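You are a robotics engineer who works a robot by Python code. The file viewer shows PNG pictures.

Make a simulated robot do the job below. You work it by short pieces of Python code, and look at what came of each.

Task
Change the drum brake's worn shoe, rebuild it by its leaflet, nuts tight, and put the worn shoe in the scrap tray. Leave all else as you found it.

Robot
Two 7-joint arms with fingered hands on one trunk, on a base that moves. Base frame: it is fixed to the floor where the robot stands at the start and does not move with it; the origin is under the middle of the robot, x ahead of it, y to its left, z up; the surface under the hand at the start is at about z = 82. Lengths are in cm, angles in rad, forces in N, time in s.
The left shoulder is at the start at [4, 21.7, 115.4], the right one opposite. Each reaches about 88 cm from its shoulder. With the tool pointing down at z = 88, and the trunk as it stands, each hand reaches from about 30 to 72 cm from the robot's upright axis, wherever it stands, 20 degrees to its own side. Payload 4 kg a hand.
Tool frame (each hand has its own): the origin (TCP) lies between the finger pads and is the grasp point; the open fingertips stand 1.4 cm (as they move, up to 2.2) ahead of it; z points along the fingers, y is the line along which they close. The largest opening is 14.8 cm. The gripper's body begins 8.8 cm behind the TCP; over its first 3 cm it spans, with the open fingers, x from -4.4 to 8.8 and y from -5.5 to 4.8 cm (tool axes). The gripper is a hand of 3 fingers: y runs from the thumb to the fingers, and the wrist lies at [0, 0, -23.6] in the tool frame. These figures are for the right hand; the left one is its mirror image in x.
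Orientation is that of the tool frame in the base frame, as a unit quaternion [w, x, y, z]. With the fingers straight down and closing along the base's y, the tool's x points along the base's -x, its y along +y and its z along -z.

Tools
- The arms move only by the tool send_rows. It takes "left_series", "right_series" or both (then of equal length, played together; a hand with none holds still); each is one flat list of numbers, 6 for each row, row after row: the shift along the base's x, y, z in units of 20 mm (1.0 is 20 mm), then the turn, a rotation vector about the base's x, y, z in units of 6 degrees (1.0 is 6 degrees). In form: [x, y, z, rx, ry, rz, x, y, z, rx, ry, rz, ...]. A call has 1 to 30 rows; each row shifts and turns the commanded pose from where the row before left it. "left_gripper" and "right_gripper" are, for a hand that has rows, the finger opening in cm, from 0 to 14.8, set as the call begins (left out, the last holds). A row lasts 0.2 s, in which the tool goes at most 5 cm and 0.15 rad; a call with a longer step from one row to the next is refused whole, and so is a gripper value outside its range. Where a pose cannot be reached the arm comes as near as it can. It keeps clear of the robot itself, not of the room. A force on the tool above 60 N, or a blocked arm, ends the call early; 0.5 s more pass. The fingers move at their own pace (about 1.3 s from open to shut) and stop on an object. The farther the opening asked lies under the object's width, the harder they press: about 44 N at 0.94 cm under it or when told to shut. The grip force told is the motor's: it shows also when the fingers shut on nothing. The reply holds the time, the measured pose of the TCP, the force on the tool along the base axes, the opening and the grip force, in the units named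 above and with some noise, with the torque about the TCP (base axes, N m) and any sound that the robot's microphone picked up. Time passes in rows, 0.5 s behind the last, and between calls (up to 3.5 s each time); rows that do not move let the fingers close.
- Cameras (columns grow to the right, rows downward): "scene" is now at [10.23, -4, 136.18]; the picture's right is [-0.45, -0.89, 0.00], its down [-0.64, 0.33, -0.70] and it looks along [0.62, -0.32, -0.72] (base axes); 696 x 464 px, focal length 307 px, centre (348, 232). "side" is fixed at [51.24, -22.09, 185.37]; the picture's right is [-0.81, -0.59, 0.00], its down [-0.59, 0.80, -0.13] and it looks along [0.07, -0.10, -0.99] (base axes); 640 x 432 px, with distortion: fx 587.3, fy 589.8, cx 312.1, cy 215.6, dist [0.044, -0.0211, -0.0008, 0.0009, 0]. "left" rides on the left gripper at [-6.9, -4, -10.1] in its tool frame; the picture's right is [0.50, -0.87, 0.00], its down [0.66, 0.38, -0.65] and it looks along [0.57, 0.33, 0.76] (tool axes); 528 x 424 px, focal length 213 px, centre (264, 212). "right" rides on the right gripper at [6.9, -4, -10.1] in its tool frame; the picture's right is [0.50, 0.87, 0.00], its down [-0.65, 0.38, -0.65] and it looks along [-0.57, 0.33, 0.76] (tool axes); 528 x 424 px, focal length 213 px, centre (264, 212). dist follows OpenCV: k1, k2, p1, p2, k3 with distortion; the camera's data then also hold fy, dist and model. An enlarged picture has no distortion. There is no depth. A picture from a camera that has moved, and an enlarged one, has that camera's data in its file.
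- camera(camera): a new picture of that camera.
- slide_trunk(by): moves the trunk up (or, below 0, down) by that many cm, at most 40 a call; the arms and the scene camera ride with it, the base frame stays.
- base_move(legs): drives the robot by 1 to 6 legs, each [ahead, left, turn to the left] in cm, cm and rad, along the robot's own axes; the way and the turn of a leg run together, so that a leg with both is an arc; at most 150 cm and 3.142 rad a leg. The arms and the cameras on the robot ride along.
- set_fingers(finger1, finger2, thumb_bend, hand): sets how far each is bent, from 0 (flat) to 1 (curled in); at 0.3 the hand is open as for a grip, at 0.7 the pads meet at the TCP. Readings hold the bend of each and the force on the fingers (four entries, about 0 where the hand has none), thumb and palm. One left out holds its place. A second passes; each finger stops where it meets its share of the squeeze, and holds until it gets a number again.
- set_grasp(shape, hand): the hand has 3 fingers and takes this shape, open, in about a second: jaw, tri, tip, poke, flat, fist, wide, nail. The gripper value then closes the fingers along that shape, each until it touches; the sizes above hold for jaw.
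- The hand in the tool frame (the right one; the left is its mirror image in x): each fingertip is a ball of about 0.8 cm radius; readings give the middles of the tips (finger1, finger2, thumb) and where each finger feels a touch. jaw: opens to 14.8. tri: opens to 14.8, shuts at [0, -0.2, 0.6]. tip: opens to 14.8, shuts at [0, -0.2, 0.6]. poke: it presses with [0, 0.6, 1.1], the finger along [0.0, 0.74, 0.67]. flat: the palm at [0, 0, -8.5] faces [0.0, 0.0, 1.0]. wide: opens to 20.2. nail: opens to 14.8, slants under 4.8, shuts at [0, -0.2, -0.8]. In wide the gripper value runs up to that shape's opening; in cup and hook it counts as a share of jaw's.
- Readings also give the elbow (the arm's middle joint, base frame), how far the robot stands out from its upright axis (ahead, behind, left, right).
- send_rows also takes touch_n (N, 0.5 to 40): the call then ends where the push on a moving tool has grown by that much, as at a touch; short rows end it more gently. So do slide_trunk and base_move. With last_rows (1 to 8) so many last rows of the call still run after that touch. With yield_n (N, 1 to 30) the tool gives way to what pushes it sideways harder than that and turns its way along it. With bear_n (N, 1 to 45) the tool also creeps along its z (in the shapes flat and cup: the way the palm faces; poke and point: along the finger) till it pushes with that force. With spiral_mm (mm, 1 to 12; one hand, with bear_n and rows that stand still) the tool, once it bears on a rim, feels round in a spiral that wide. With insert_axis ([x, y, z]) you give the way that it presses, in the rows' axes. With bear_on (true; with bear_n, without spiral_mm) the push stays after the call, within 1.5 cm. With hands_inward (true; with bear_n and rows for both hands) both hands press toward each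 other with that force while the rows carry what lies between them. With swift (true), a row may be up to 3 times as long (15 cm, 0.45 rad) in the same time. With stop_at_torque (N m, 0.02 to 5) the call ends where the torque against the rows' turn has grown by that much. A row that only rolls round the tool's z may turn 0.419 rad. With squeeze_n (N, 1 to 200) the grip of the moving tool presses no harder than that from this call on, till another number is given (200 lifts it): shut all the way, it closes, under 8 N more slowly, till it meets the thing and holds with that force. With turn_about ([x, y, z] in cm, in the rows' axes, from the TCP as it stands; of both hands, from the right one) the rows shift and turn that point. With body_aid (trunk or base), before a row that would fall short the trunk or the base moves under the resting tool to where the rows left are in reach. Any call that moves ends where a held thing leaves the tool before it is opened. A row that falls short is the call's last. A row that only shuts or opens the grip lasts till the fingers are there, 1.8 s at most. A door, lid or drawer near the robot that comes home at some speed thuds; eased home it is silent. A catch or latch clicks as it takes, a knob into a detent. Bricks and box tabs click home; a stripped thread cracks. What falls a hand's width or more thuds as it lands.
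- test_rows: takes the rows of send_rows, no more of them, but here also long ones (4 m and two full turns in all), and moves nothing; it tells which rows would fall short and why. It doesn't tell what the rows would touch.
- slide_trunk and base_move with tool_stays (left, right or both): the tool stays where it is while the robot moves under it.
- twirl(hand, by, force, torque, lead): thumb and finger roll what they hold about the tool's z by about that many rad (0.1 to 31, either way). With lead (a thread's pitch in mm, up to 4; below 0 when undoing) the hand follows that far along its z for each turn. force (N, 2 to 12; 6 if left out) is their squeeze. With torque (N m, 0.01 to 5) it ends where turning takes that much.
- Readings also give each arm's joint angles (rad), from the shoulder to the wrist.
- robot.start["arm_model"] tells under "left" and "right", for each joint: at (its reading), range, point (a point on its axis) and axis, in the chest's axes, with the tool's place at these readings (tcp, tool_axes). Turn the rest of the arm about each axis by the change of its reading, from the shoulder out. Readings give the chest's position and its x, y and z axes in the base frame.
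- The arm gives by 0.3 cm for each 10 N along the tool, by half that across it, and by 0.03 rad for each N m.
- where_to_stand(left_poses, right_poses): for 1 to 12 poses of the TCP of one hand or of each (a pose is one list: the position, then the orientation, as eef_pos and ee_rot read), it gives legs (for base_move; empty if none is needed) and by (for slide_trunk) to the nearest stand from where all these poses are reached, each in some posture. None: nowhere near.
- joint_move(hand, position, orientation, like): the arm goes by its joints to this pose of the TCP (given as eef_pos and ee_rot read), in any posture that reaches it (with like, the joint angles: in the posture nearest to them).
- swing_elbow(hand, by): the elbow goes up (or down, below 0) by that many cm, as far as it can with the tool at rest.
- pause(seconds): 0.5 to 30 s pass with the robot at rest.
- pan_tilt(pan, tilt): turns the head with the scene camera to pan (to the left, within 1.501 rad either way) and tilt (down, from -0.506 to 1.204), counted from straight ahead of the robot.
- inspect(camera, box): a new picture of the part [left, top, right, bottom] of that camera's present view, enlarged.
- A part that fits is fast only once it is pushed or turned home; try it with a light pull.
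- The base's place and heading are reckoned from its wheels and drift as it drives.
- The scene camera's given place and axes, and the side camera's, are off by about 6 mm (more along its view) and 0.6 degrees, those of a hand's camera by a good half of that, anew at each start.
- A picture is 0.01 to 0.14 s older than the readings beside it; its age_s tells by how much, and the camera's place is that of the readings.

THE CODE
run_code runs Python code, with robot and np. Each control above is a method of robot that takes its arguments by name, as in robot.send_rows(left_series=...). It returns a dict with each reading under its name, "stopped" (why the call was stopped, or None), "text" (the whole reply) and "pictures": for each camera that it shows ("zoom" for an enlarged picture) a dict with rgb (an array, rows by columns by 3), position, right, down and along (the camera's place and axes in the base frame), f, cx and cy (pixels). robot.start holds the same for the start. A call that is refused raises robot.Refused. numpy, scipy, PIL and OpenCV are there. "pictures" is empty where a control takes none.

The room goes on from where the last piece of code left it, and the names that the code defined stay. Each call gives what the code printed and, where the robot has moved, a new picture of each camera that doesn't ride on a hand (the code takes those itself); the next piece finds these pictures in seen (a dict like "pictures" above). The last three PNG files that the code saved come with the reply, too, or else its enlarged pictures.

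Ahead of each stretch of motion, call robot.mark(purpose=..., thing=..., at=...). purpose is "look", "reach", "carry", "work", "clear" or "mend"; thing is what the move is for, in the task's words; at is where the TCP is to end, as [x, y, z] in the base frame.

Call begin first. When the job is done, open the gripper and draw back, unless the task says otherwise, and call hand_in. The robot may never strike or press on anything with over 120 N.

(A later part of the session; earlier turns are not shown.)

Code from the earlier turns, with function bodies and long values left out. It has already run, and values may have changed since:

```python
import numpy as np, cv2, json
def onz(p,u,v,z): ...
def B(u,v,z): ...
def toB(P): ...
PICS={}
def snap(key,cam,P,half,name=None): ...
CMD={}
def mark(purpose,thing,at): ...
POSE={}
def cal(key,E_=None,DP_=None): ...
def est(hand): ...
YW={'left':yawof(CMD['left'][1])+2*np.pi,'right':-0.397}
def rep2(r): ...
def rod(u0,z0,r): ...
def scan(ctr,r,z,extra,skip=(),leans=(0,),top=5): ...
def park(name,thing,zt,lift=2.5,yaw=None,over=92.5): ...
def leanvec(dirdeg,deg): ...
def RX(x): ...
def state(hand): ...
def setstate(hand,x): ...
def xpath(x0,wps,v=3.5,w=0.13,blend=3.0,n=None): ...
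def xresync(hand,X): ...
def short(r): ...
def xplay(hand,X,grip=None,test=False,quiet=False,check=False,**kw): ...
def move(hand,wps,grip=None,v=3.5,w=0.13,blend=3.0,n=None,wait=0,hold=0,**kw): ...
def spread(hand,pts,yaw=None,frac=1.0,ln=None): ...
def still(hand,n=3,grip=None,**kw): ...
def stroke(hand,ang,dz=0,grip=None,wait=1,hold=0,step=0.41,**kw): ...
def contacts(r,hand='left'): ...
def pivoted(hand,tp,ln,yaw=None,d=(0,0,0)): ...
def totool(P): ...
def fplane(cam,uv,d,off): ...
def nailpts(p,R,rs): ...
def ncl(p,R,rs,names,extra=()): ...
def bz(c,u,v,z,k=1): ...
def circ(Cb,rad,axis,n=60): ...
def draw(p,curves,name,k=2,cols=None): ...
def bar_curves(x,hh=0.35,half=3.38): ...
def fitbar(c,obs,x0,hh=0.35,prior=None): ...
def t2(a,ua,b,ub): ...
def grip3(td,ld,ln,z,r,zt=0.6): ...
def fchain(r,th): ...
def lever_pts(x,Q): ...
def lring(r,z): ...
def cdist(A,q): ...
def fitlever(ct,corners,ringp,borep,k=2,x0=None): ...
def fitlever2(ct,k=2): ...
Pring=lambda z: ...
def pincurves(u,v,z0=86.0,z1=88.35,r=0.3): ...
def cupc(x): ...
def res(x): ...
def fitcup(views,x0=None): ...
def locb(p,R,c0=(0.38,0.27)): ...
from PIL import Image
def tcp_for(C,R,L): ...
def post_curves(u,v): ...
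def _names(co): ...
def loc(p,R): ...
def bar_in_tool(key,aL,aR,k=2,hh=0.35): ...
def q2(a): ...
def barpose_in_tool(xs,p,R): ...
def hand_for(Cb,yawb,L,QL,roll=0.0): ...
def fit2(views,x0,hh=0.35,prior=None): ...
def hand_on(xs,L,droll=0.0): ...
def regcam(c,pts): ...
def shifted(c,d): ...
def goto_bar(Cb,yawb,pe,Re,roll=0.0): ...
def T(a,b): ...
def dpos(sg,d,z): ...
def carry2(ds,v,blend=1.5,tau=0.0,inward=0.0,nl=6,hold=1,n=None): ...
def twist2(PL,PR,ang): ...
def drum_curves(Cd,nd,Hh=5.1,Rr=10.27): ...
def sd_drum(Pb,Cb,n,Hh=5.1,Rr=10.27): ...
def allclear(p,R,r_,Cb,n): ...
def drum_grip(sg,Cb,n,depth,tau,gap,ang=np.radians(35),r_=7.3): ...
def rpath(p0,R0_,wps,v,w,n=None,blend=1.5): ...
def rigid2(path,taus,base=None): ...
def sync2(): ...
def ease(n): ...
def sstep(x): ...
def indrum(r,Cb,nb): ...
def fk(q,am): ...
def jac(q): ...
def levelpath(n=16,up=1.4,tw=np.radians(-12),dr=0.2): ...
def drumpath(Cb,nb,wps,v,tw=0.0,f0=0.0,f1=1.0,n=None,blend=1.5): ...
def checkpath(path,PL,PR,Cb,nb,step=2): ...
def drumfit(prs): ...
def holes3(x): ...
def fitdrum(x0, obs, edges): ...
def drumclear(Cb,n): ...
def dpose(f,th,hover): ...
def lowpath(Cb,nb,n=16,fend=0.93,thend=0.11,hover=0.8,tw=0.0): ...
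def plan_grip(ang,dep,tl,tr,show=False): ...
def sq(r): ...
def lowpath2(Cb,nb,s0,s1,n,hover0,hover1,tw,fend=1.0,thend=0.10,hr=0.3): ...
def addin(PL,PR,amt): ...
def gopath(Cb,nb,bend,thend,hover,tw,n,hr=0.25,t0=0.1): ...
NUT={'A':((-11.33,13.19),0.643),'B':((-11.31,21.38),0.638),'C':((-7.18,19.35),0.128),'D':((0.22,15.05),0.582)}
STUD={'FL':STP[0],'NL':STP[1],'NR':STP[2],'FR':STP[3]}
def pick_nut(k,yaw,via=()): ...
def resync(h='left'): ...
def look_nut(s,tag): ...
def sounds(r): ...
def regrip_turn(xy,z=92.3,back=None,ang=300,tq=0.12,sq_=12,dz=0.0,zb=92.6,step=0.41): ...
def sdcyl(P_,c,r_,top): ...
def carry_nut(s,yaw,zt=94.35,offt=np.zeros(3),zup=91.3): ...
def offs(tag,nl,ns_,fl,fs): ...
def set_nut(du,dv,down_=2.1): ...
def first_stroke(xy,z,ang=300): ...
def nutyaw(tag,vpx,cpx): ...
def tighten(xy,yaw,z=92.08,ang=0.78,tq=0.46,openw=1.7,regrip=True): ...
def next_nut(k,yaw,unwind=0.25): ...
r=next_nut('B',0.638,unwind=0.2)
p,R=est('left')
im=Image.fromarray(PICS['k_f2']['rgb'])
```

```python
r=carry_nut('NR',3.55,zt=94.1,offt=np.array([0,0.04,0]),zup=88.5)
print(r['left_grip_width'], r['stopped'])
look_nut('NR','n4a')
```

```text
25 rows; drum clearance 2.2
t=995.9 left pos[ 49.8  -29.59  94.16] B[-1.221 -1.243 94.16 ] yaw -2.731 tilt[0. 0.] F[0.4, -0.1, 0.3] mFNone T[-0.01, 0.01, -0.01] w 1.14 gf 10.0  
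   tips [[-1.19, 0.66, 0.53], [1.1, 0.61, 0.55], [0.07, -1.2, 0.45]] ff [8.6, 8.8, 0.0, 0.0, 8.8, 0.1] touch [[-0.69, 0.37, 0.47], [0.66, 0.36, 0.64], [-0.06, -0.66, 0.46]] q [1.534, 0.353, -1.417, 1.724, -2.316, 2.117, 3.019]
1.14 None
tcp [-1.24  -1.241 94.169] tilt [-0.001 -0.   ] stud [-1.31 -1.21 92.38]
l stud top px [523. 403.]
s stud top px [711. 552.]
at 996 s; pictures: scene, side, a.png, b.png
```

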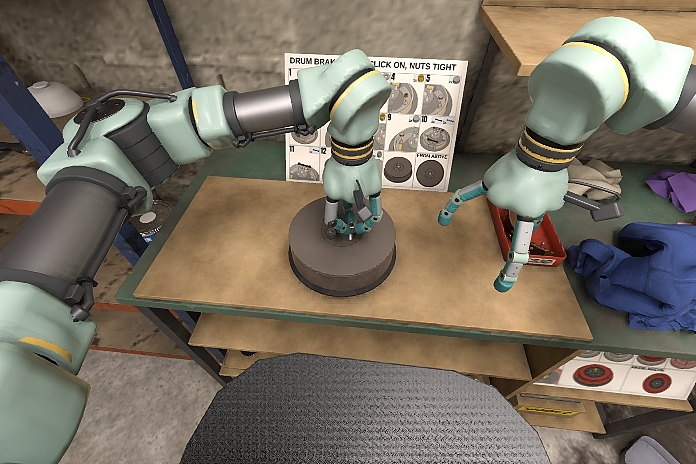

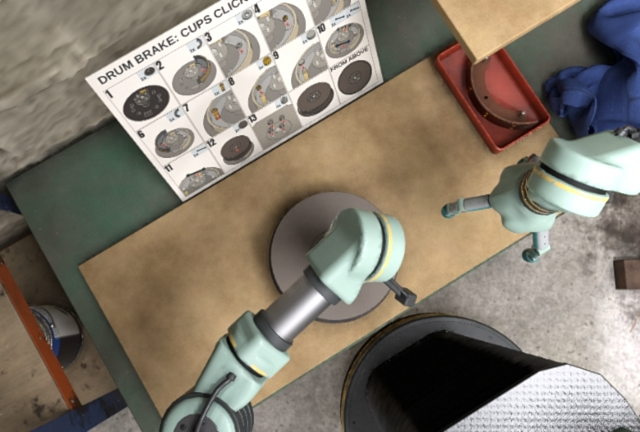

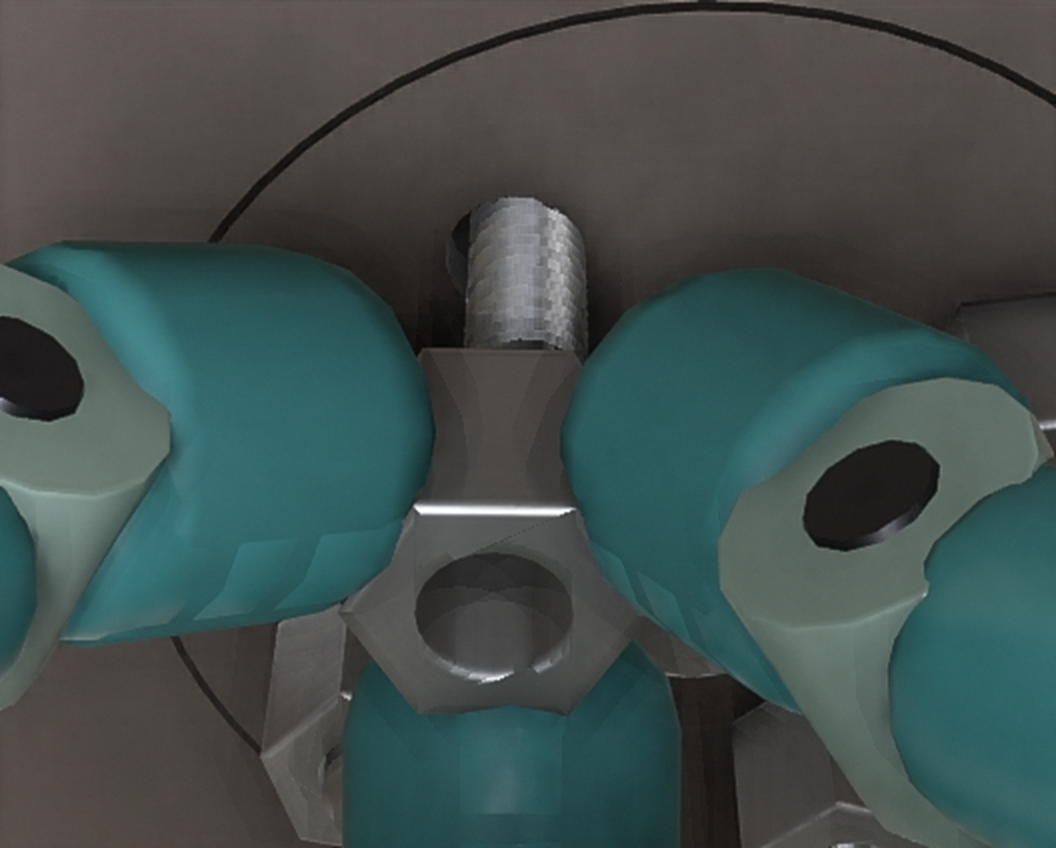

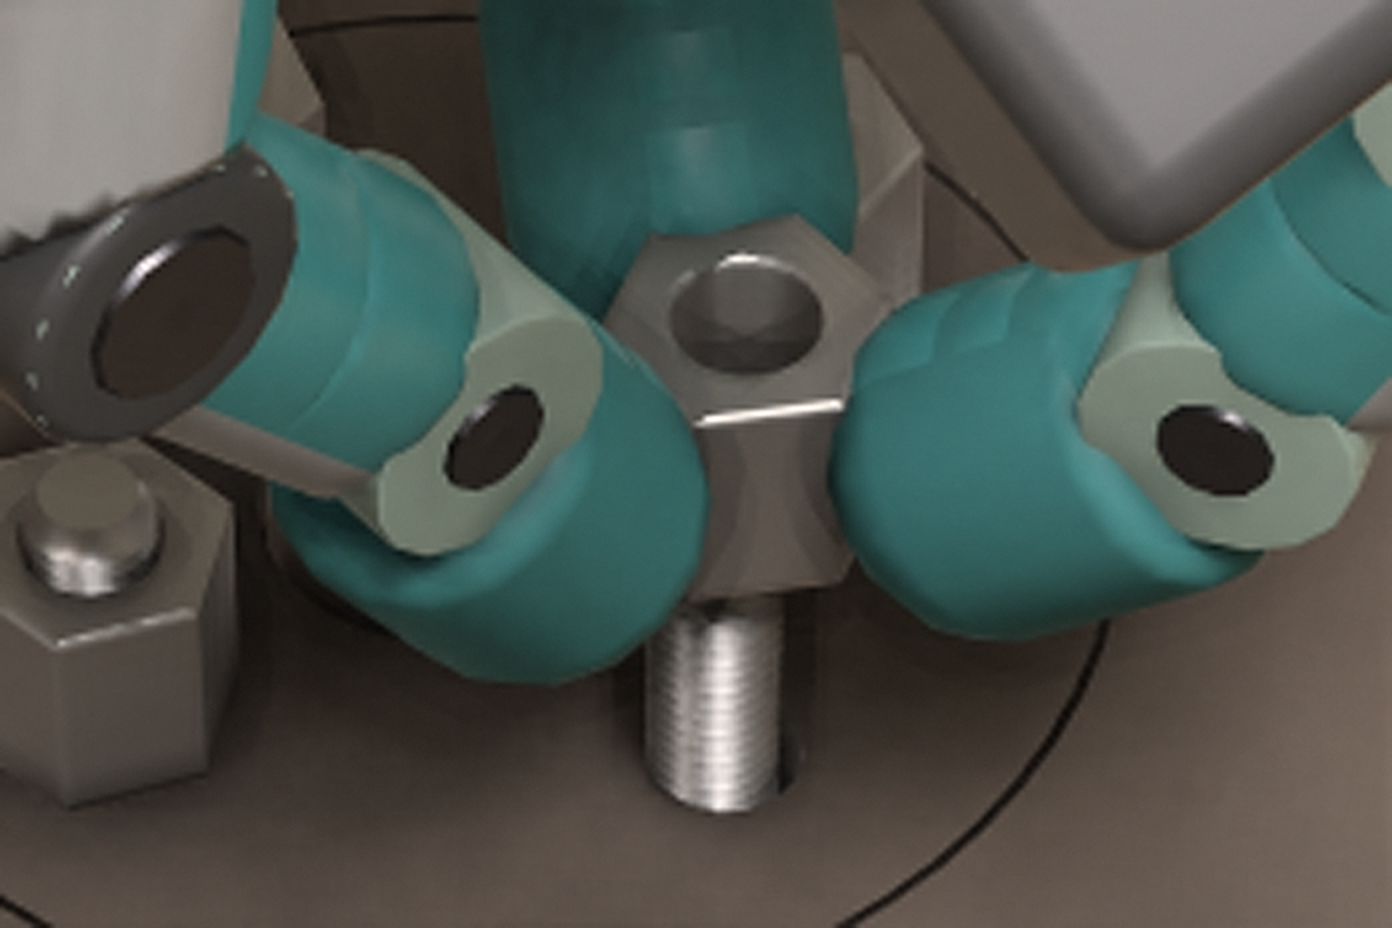

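```python
d=offs('n4a',(494,612),(747,315),(526,244),(713,766))
print(YW, CMD['left'][0], toB(CMD['left'][0]))
```

```text
nut top [-1.48 -1.41 94.63] [0.02, 0.02] stud foot [-1.28 -1.21 90.44] [0.01, 0.01] diff [ 0.2   0.2  -4.19]
  by height [-0.13  0.11 -3.75]
  by height [-0.18  0.16 -3.75]
{'left': 3.55, 'right': 0.11} [ 49.746 -29.545  94.1  ] [-1.289 -1.222 94.1  ]
at 996 s; pictures: none, as the robot has not moved
```

```python
print([k for k in POSE.keys()][-14:])
hl=cal('n4al'); hs=cal('n4as')
def hexfit(c,pts):
    for z in np.arange(94.2,95.01,0.1):
        P=np.array([toB(onz(c,*q2(p),z)) for p in pts])
        e=[np.linalg.norm(P[i]-P[i+1]) for i in range(len(P)-1)]
        print(round(z,2),np.round(e,3),P.mean(0).round(2))
hexfit(hl,[(341,610),(415,508),(577,510)])
print('scene'); 
for z in (94.4,94.6,94.8):
    print(z,toB(onz(hs,*q2((747,315)),z)).round(2),toB(onz(hl,*q2((494,612)),z)).round(2))
for z in (90.44,90.6):
    print(z,toB(onz(hs,*q2((713,766)),z)).round(2),toB(onz(hl,*q2((526,244)),z)).round(2))
print(toB(hl['position']) if 'position' in hl else hl.keys(), toB(hs['position']))
print(NUT)
```

```text
['k_q4l', 'k_q5l', 'k_q6l', 'k_q7l', 'k_q8l', 'k_q9l', 'k_r1l', 'k_r2l', 'k_r4l', 'k_r5l', 'k_r6l', 'k_r7l', 'k_r8l', 'n4al']
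94.2 [0.837 0.872] [-1.51 -1.71 94.2 ]
94.3 [0.828 0.864] [-1.58 -1.72 94.3 ]
94.4 [0.82  0.855] [-1.66 -1.74 94.4 ]
94.5 [0.812 0.846] [-1.74 -1.75 94.5 ]
94.6 [0.803 0.838] [-1.81 -1.77 94.6 ]
94.7 [0.795 0.829] [-1.89 -1.79 94.7 ]
94.8 [0.787 0.82 ] [-1.97 -1.8  94.8 ]
94.9 [0.779 0.812] [-2.04 -1.82 94.9 ]
95.0 [0.77  0.803] [-2.12 -1.84 95.  ]
scene
94.4 [-1.29 -1.4  94.4 ] [-1.28 -1.35 94.4 ]
94.6 [-1.47 -1.42 94.6 ] [-1.44 -1.39 94.6 ]
94.8 [-1.66 -1.43 94.8 ] [-1.6  -1.43 94.8 ]
90.44 [-1.29 -1.22 90.44] [-1.28 -1.2  90.44]
90.6 [-1.42 -1.23 90.6 ] [-1.37 -1.23 90.6 ]
[ -9.212  -3.354 104.302] [-38.706  -4.718 135.053]
{'A': ((-11.33, 13.19), 0.643), 'B': ((-11.31, 21.38), 0.638), 'C': ((-7.18, 19.35), 0.128), 'D': ((0.22, 15.05), 0.582)}
at 996 s; pictures: none, as the robot has not moved
```

```python
for k in ['k_q9l','k_r1l','k_r2l','k_r4l','k_r5l','k_r6l','k_r7l','k_r8l','n4al']:
    h,p,R=POSE[k]; print(k,toB(p).round(2),PICS[k]['rgb'].shape,round(PICS[k]['f']))
ims=[Image.fromarray(PICS[k]['rgb']).resize((528,424)) for k in ['k_r1l','k_r2l','k_r4l','n4al']]
W=Image.new('RGB',(1056,848))
for i,im in enumerate(ims): W.paste(im,((i%2)*528,(i//2)*424))
W.save('a.png')
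```

```text
k_q9l [-1.1   2.39 91.81] (424, 528, 3) 1173
k_r1l [ 2.4   2.44 94.13] (424, 528, 3) 1173
k_r2l [ 2.34  2.47 92.42] (424, 528, 3) 1173
k_r4l [ 2.39  2.38 92.18] (424, 528, 3) 1173
k_r5l [ 2.53  2.41 92.11] (424, 528, 3) 1173
k_r6l [ 2.52  2.41 92.11] (424, 528, 3) 1173
k_r7l [ 2.43  2.31 91.99] (424, 528, 3) 1173
k_r8l [ 2.49  2.33 91.9 ] (424, 528, 3) 1159
n4al [-1.24 -1.24 94.17] (424, 528, 3) 1173
at 996 s; pictures: a.png
```

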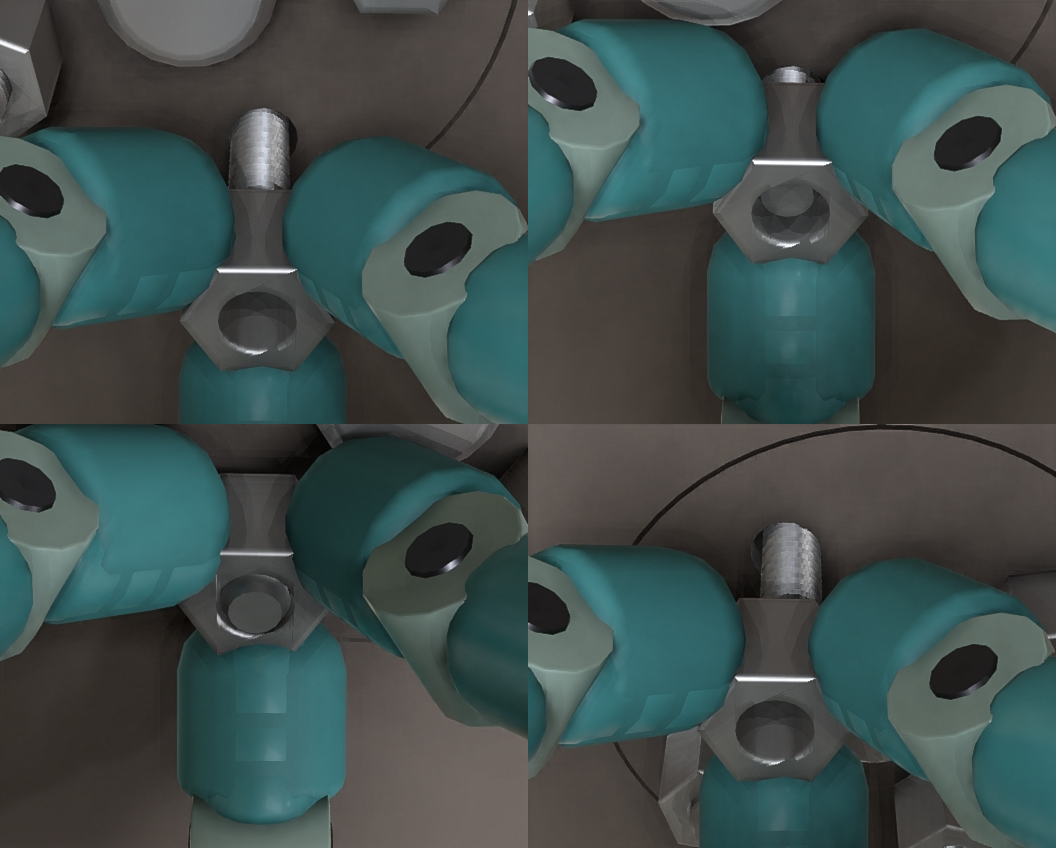

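```python
for k,a,b in (('k_r1l',(514,643),(520,216+47)),('n4al',(494,612),(526,244))):
    c=cal(k); p=POSE[k][1]; zt=p[2]+0.62
    print(k,(toB(onz(c,*q2(b),90.6))-toB(onz(c,*q2(a),zt))).round(2), 'cam',toB(c['position']).round(1), 'nut-tcp',(toB(onz(c,*q2(a),zt))-toB(p)).round(2), 'tool',(POSE[k][2].T@(onz(c,*q2(a),zt)-p)).round(2))
print(toB(POSE['k_r2l'][1])-toB(POSE['k_r1l'][1]))
```

```text
k_r1l [ 0.18  0.06 -4.15] cam [ -5.2  -0.9 104.2] nut-tcp [-0.15 -0.11  0.62] tool [-0.17 -0.05 -0.62]
n4al [ 0.22  0.2  -4.19] cam [ -9.2  -3.4 104.3] nut-tcp [-0.35 -0.19  0.62] tool [-0.38 -0.12 -0.62]
[-0.052  0.034 -1.708]
at 996 s; pictures: none, as the robot has not moved
```

```python
r=set_nut(0.11,0.19,down_=1.7)
print(r['stopped'])
look_nut('NR','n4b')
```

```text
t=998.3 left pos[ 50.02 -29.56  92.44] B[-1.029 -1.132 92.44 ] yaw -2.731 tilt[-0.     0.002] F[-0.8, 0.1, 0.0] mFNone T[0.0, 0.02, -0.02] w 1.17 gf 10.3  
   tips [[-1.15, 0.55, 0.48], [1.1, 0.58, 0.47], [0.03, -1.15, 0.59]] ff [9.0, 8.0, 0.1, 0.0, 9.8, 0.0] touch [[-0.74, 0.41, 0.53], [0.7, 0.25, 0.47], [0.02, -0.7, 0.59]] q [1.501, 0.356, -1.428, 1.724, -2.334, 2.093, 3.026]
None
tcp [-1.08  -1.099 92.453] tilt [-0.002  0.001] stud [-1.31 -1.21 92.38]
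l stud top px [526. 386.]
s stud top px [711. 550.]
at 998 s; pictures: scene, side, a.png, b.png
```

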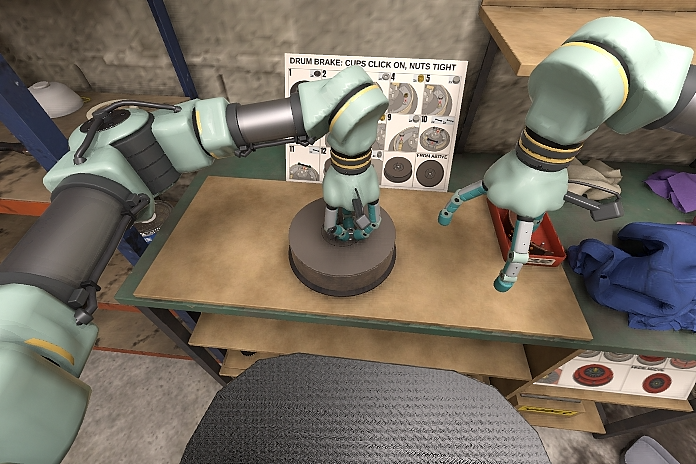

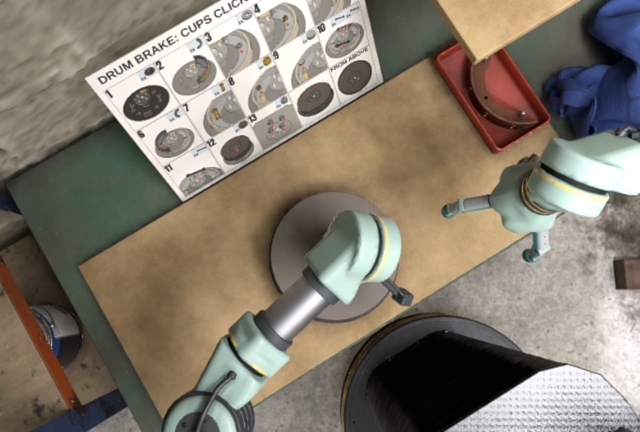

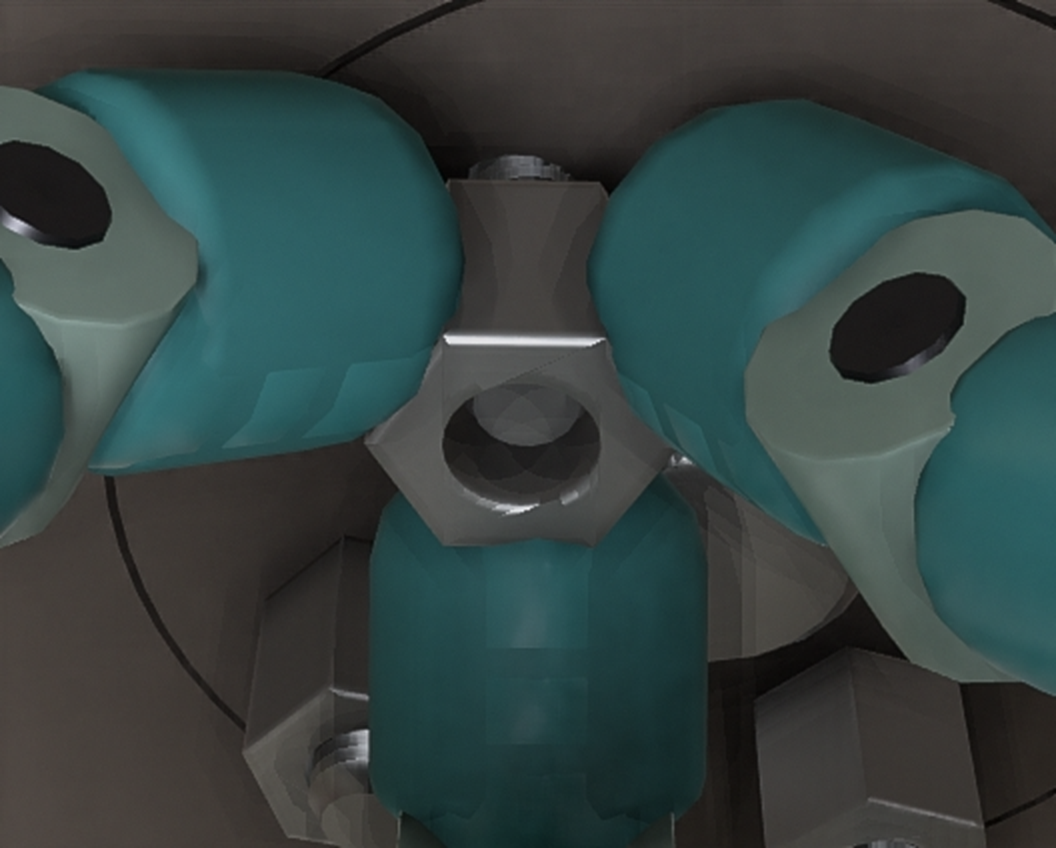

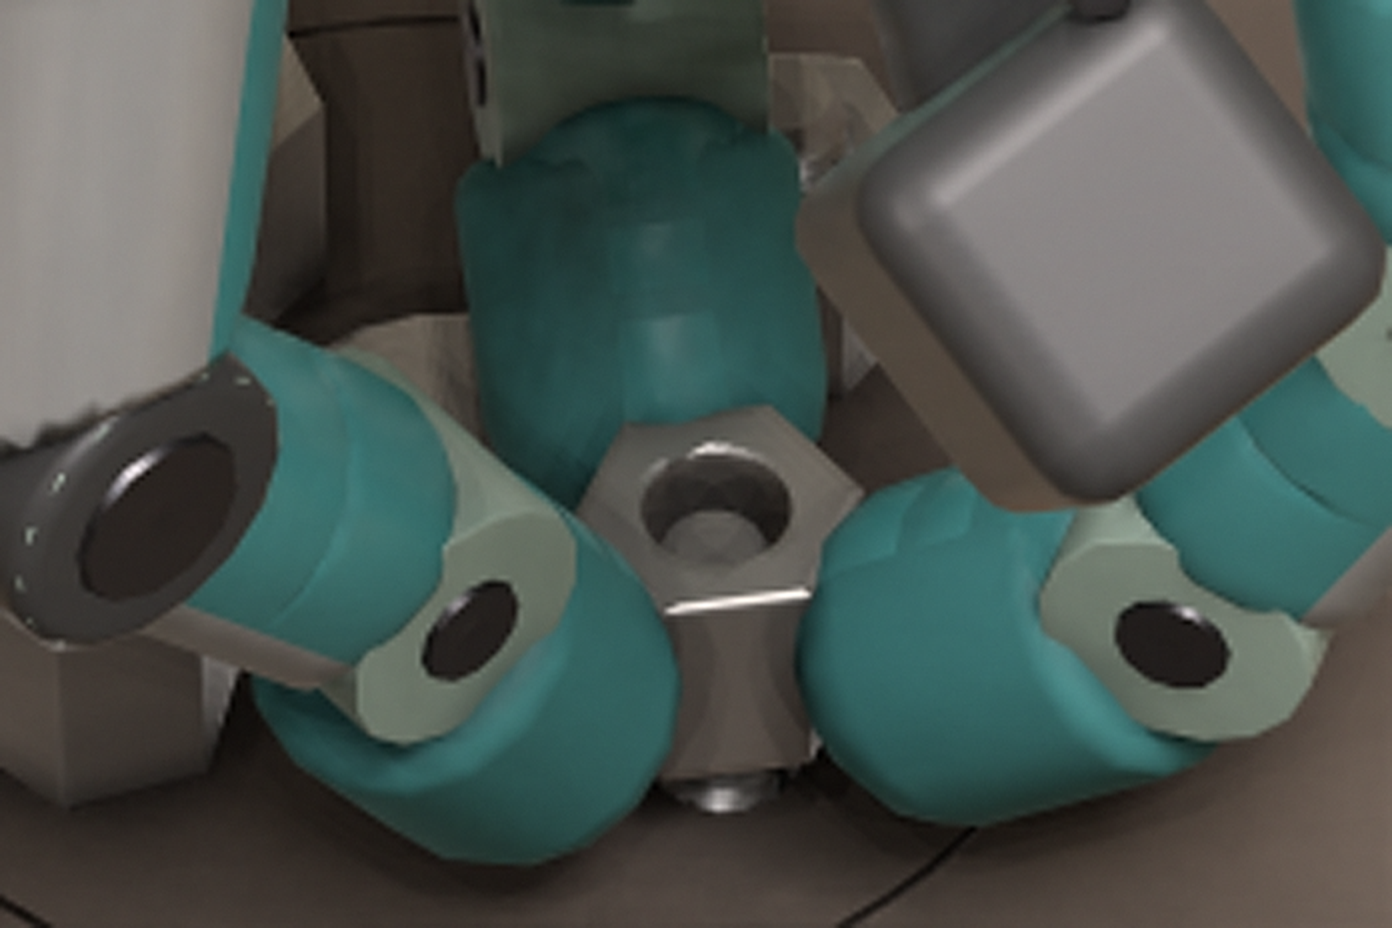

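```python
XY=CMD['left'][0][:2].copy()
mark('work','nut',np.r_[XY,92.0])
r=still('left',1,grip=1.7)
snap('n4cl','left',B(*STUD['NR']),48); snap('n4cs','scene',B(*STUD['NR']),15)
a=Image.fromarray(PICS['n4cl']['rgb']); a.resize((a.width*2,a.height*2),Image.LANCZOS).save('a.png')
a=Image.fromarray(PICS['n4cs']['rgb']); a.resize((a.width*2,a.height*2),Image.LANCZOS).save('b.png')
```

```text
t=999.0 left pos[ 50.04 -29.53  92.41] B[-1.022 -1.097 92.41 ] yaw -2.731 tilt[0. 0.] F[0.6, 0.0, 0.5] mF[-0.93, 0.12, 0.02] T[0.0, -0.03, -0.01] w 1.49 gf 0.0  
   tips [[-1.49, 0.78, 0.6], [1.35, 0.67, 0.73], [0.0, -1.52, 0.63]] ff [0.1, 0.1, 0.1, 0.0, 0.1, 0.1] touch None q [1.501, 0.358, -1.428, 1.726, -2.334, 2.093, 3.028]
at 999 s; pictures: scene, side, a.png, b.png
```

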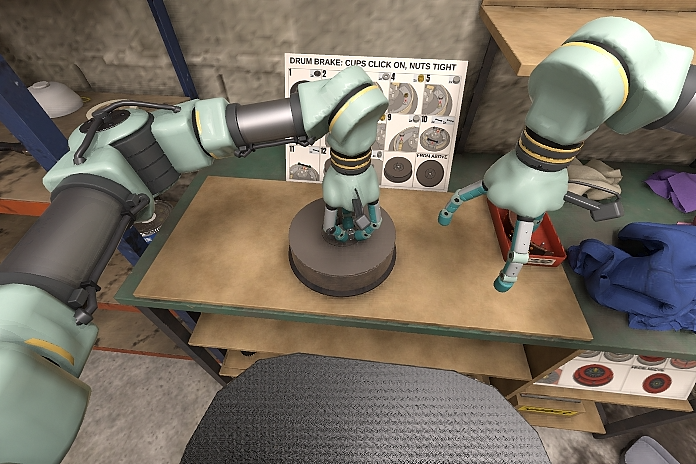

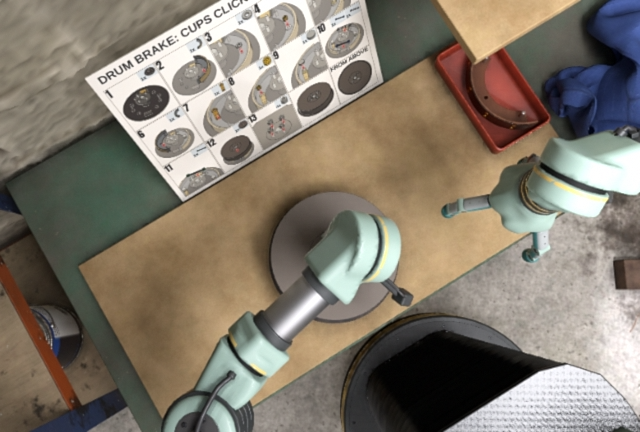

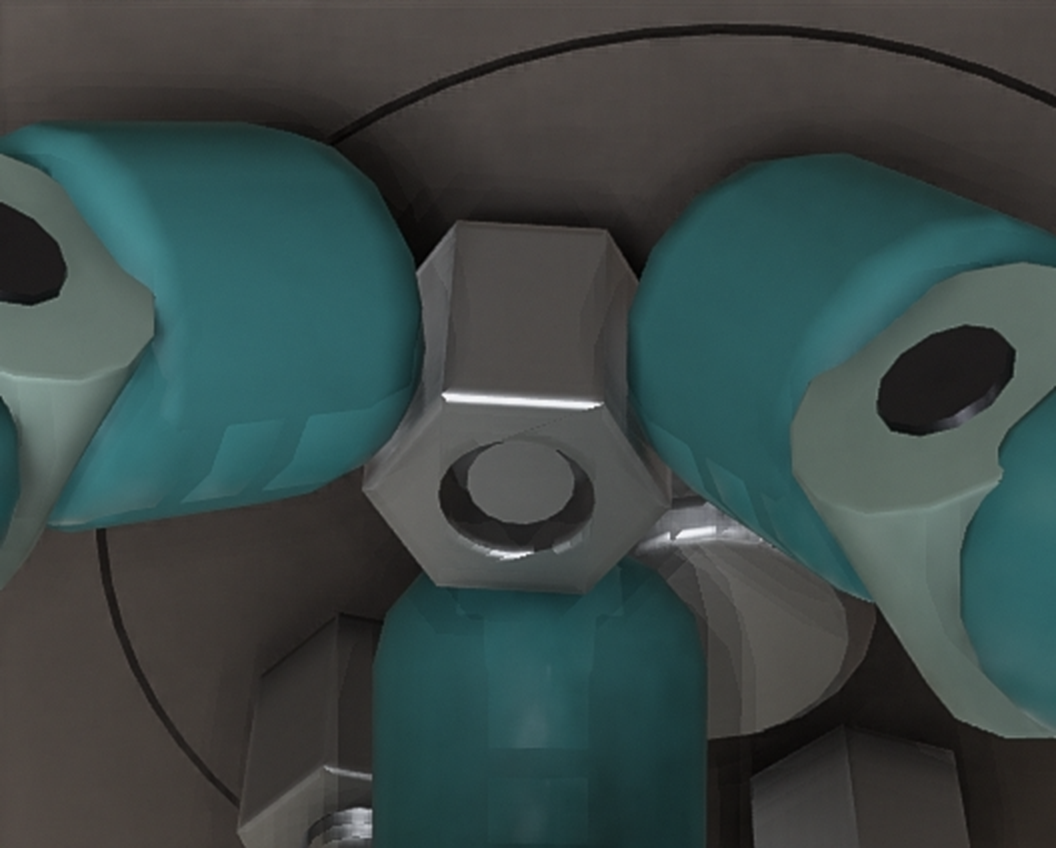

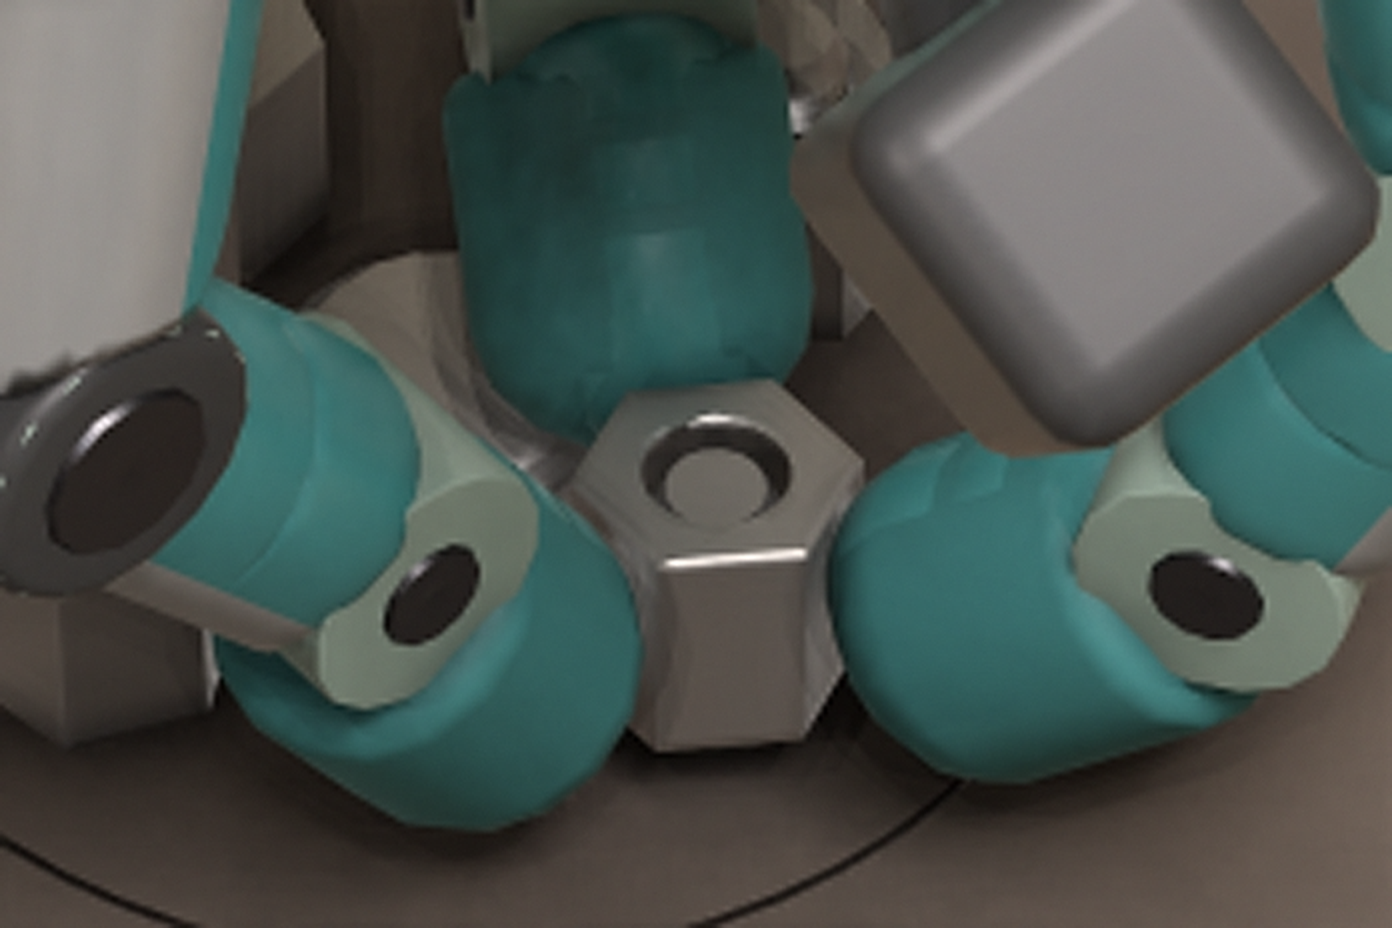

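```python
XY=B(-1.21,-1.10,92.3)[:2]
x=state('left'); ang=np.radians(300); n=13; dd=np.r_[XY[0]-x[0],XY[1]-x[1],92.3-x[2],-ang,0,0]
r=xplay('left',[x]+[x+dd*(i+1)/n for i in range(n)],0,stop_at_torque=0.15,squeeze_n=11); print(sounds(r),YW['left'])
snap('n4dl','left',B(*STUD['NR']),48); snap('n4ds','scene',B(*STUD['NR']),15)
a=Image.fromarray(PICS['n4dl']['rgb']); a.resize((a.width*2,a.height*2),Image.LANCZOS).save('a.png')
a=Image.fromarray(PICS['n4ds']['rgb']); a.resize((a.width*2,a.height*2),Image.LANCZOS).save('b.png')
```

```text
t=1002.6 left pos[ 49.91 -29.43  92.21] B[-1.18  -1.053 92.21 ] yaw -1.687 tilt[-0.004  0.002] F[-2.9, -0.2, -0.9] mFNone T[0.01, 0.04, 0.01] w 1.22 gf 10.8  
   tips [[-1.26, 0.42, 0.55], [1.0, 0.46, 0.5], [0.03, -1.29, 0.63]] ff [9.5, 8.1, 0.0, 0.0, 11.9, 0.0] touch [[-0.87, 0.3, 0.5], [0.52, 0.29, 0.51], [0.01, -0.8, 0.53]] q [1.862, 0.314, -1.953, 1.726, -1.761, 1.487, -1.972]
[] -1.685987755982989
at 1003 s; pictures: scene, side, a.png, b.png
```

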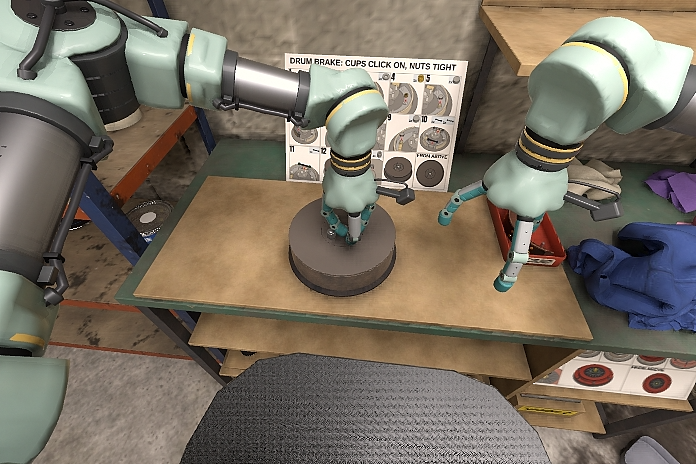

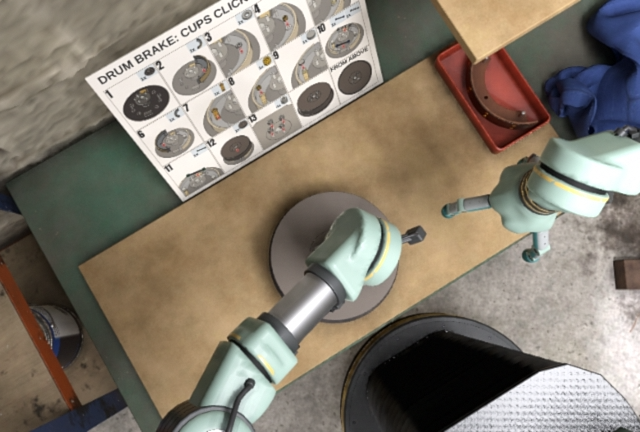

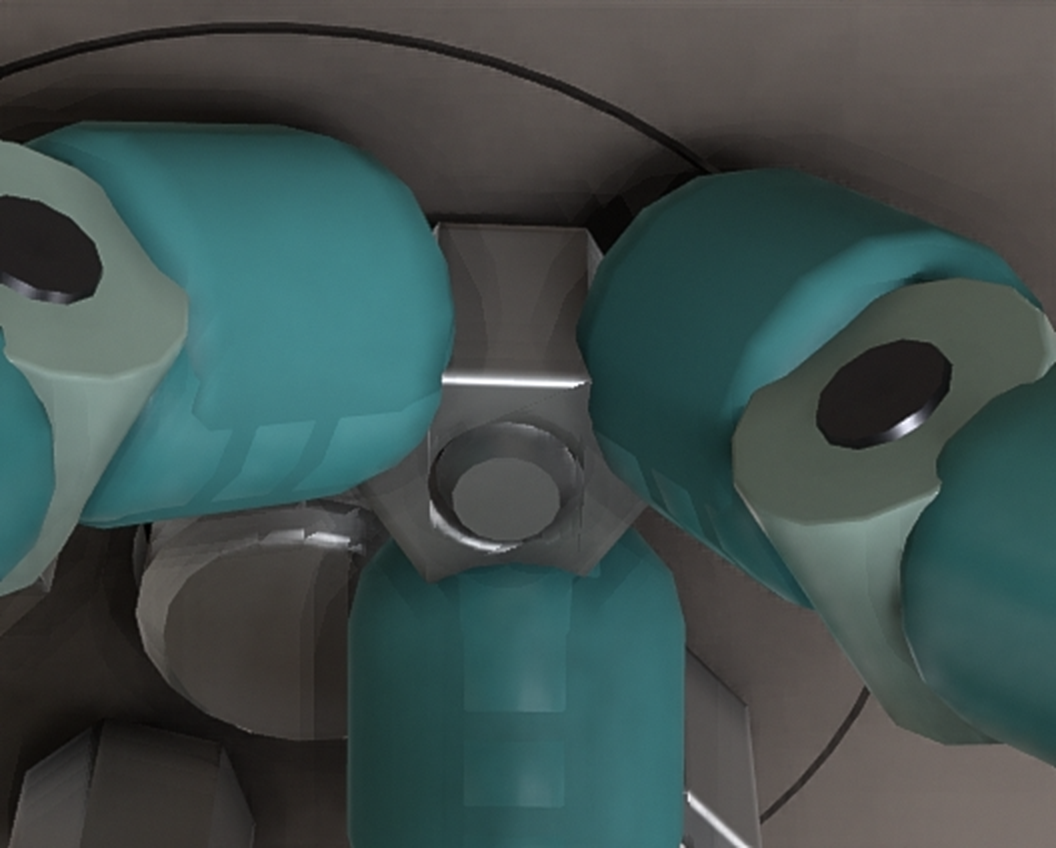

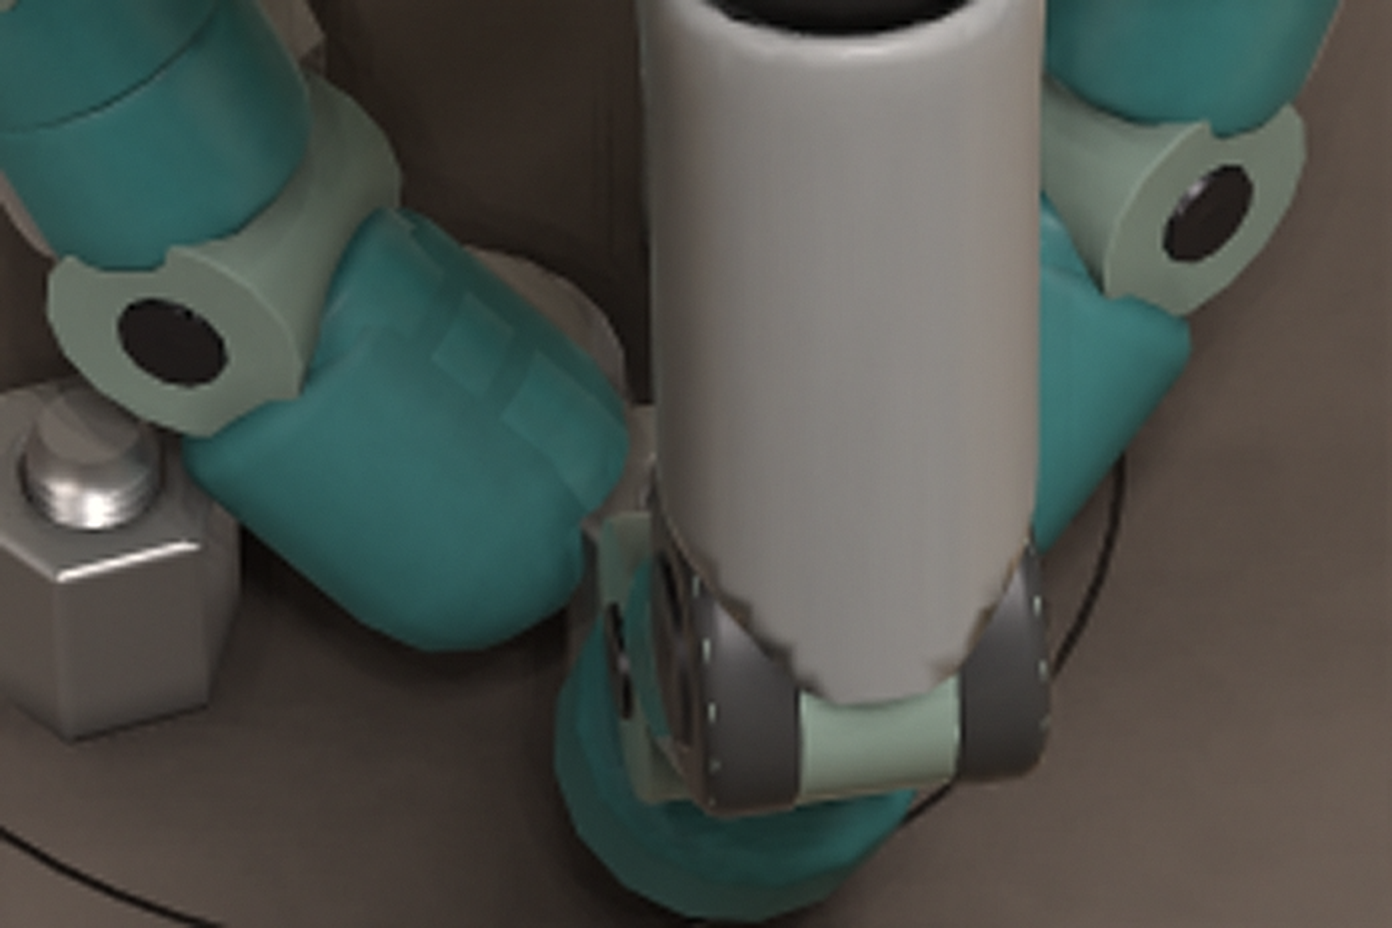

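```python
print('yaw now',YW['left'],toB(CMD['left'][0]))
XY=XY+np.array([-0.04,0.0])
r=regrip_turn(XY,z=92.33,back=np.radians(300),ang=300,tq=0.15,zb=92.85,sq_=12)
if not r['stopped']:
    r=regrip_turn(XY,z=92.28,back=np.radians(300),ang=300,tq=0.15,zb=92.85,sq_=12)
print(r['stopped'])
snap('n4el','left',B(*STUD['NR']),48); snap('n4es','scene',B(*STUD['NR']),15)
a=Image.fromarray(PICS['n4el']['rgb']); a.resize((a.width*2,a.height*2),Image.LANCZOS).save('a.png')
```

```text
yaw now -1.685987755982989 [-1.21 -1.1  92.3 ]
back at [-1.012 -1.149 92.386] yaw 3.55 F [0.6, 0.0, 2.7] ff [0.0, 2.5, 0.0, 0.1, 0.0, 0.0]
t=1009.9 left pos[ 49.86 -29.54  92.14] B[-1.185 -1.174 92.14 ] yaw -1.684 tilt[-0.001  0.004] F[-3.7, 0.3, -0.2] mFNone T[0.0, 0.03, 0.01] w 1.14 gf 12.2  
   tips [[-1.1, 0.74, 0.65], [1.03, 0.49, 0.58], [-0.04, -1.25, 0.41]] ff [10.9, 9.9, 0.0, 0.0, 11.6, 0.0] touch [[-0.73, 0.4, 0.66], [0.5, 0.3, 0.62], [0.09, -0.8, 0.48]] q [1.861, 0.314, -1.95, 1.728, -1.768, 1.489, -1.965]
[] yaw -1.69 turned 300
back at [-1.073 -1.151 92.44 ] yaw 3.55 F [1.0, -0.6, 3.3] ff [0.0, 4.2, 0.1, 0.1, 0.0, 0.0]
t=1017.3 left pos[ 49.81 -29.37  92.08] B[-1.295 -1.035 92.08 ] yaw -1.684 tilt[0. 0.] F[-2.7, 1.0, 0.1] mFNone T[0.03, 0.03, 0.02] w 1.15 gf 12.7  
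   tips [[-1.18, 0.6, 0.49], [1.04, 0.59, 0.53], [-0.03, -1.3, 0.64]] ff [10.5, 9.4, 0.0, 0.0, 12.0, 0.0] touch [[-0.78, 0.24, 0.51], [0.48, 0.36, 0.56], [-0.04, -0.78, 0.64]] q [1.861, 0.316, -1.95, 1.73, -1.768, 1.487, -1.962]
[] yaw -1.69 turned 300
None
at 1017 s; pictures: scene, side, a.png
```

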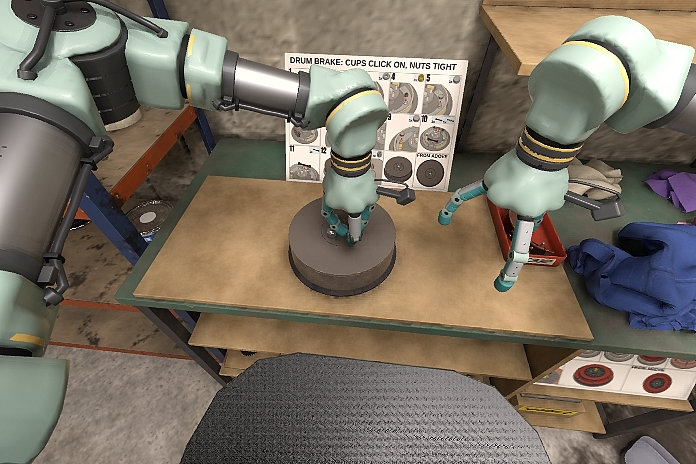

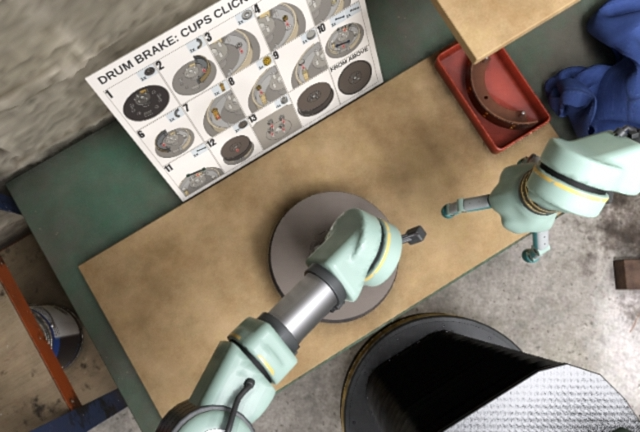

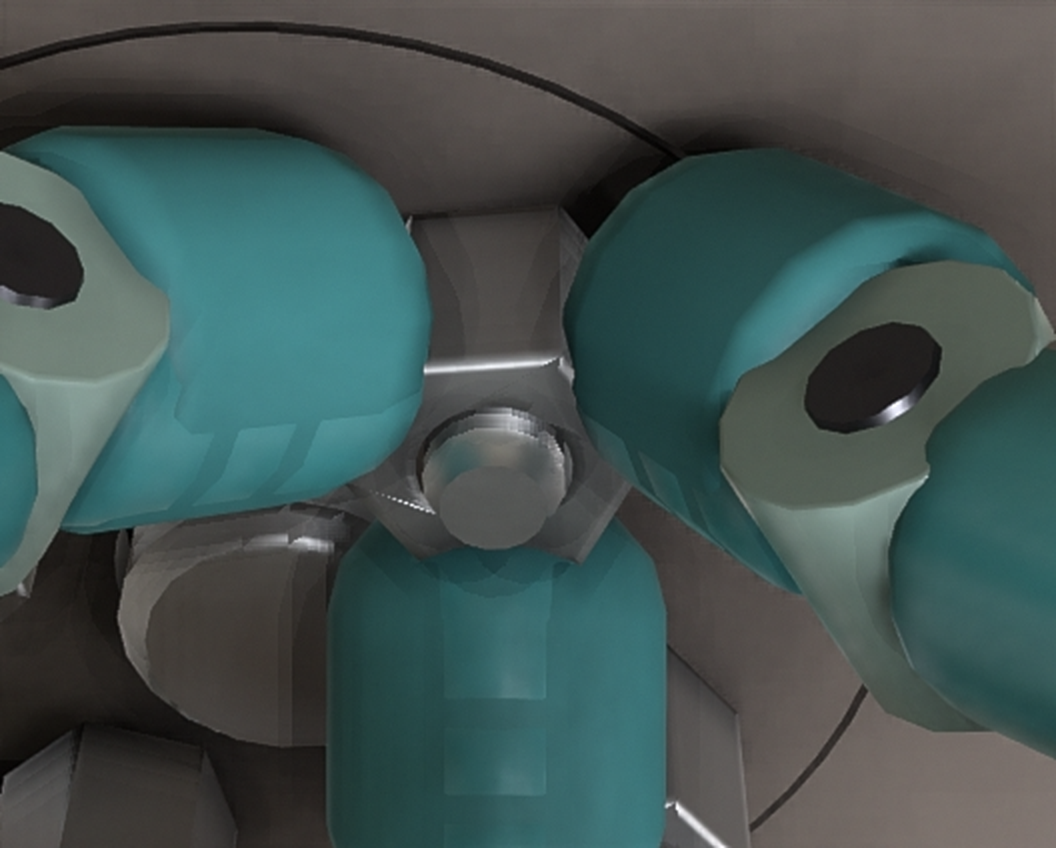

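```python
r=regrip_turn(XY,z=92.18,back=np.radians(300),ang=200,tq=0.15,zb=92.85,sq_=15)
print(r['stopped'])
snap('n4fl','left',B(*STUD['NR']),48); snap('n4fs','scene',B(*STUD['NR']),15)
a=Image.fromarray(PICS['n4fl']['rgb']); a.resize((a.width*2,a.height*2),Image.LANCZOS).save('a.png')
```

```text
back at [-0.988 -1.212 92.289] yaw 3.55 F [-0.2, -0.9, 1.9] ff [0.1, 2.2, 0.0, 0.1, 0.0, 0.0]
t=1023.9 left pos[ 49.76 -29.62  92.15] B[-1.247 -1.286 92.15 ] yaw 0.062 tilt[0.002 0.008] F[-3.2, -1.8, -0.4] mFNone T[0.0, -0.03, 0.07] w 0.93 gf 14.7  
   tips [[-0.97, 0.82, 0.62], [1.15, 0.54, 0.55], [-0.05, -1.24, 0.62]] ff [22.2, 14.3, 0.0, 0.0, 15.4, 0.1] touch [[-0.89, 0.55, 0.73], [0.73, 0.47, 0.61], [0.07, -0.76, 0.59]] q [1.778, 0.333, -1.836, 1.723, -1.89, 1.621, -0.248]
[] yaw 0.06 turned 200
None
at 1024 s; pictures: scene, side, a.png
```

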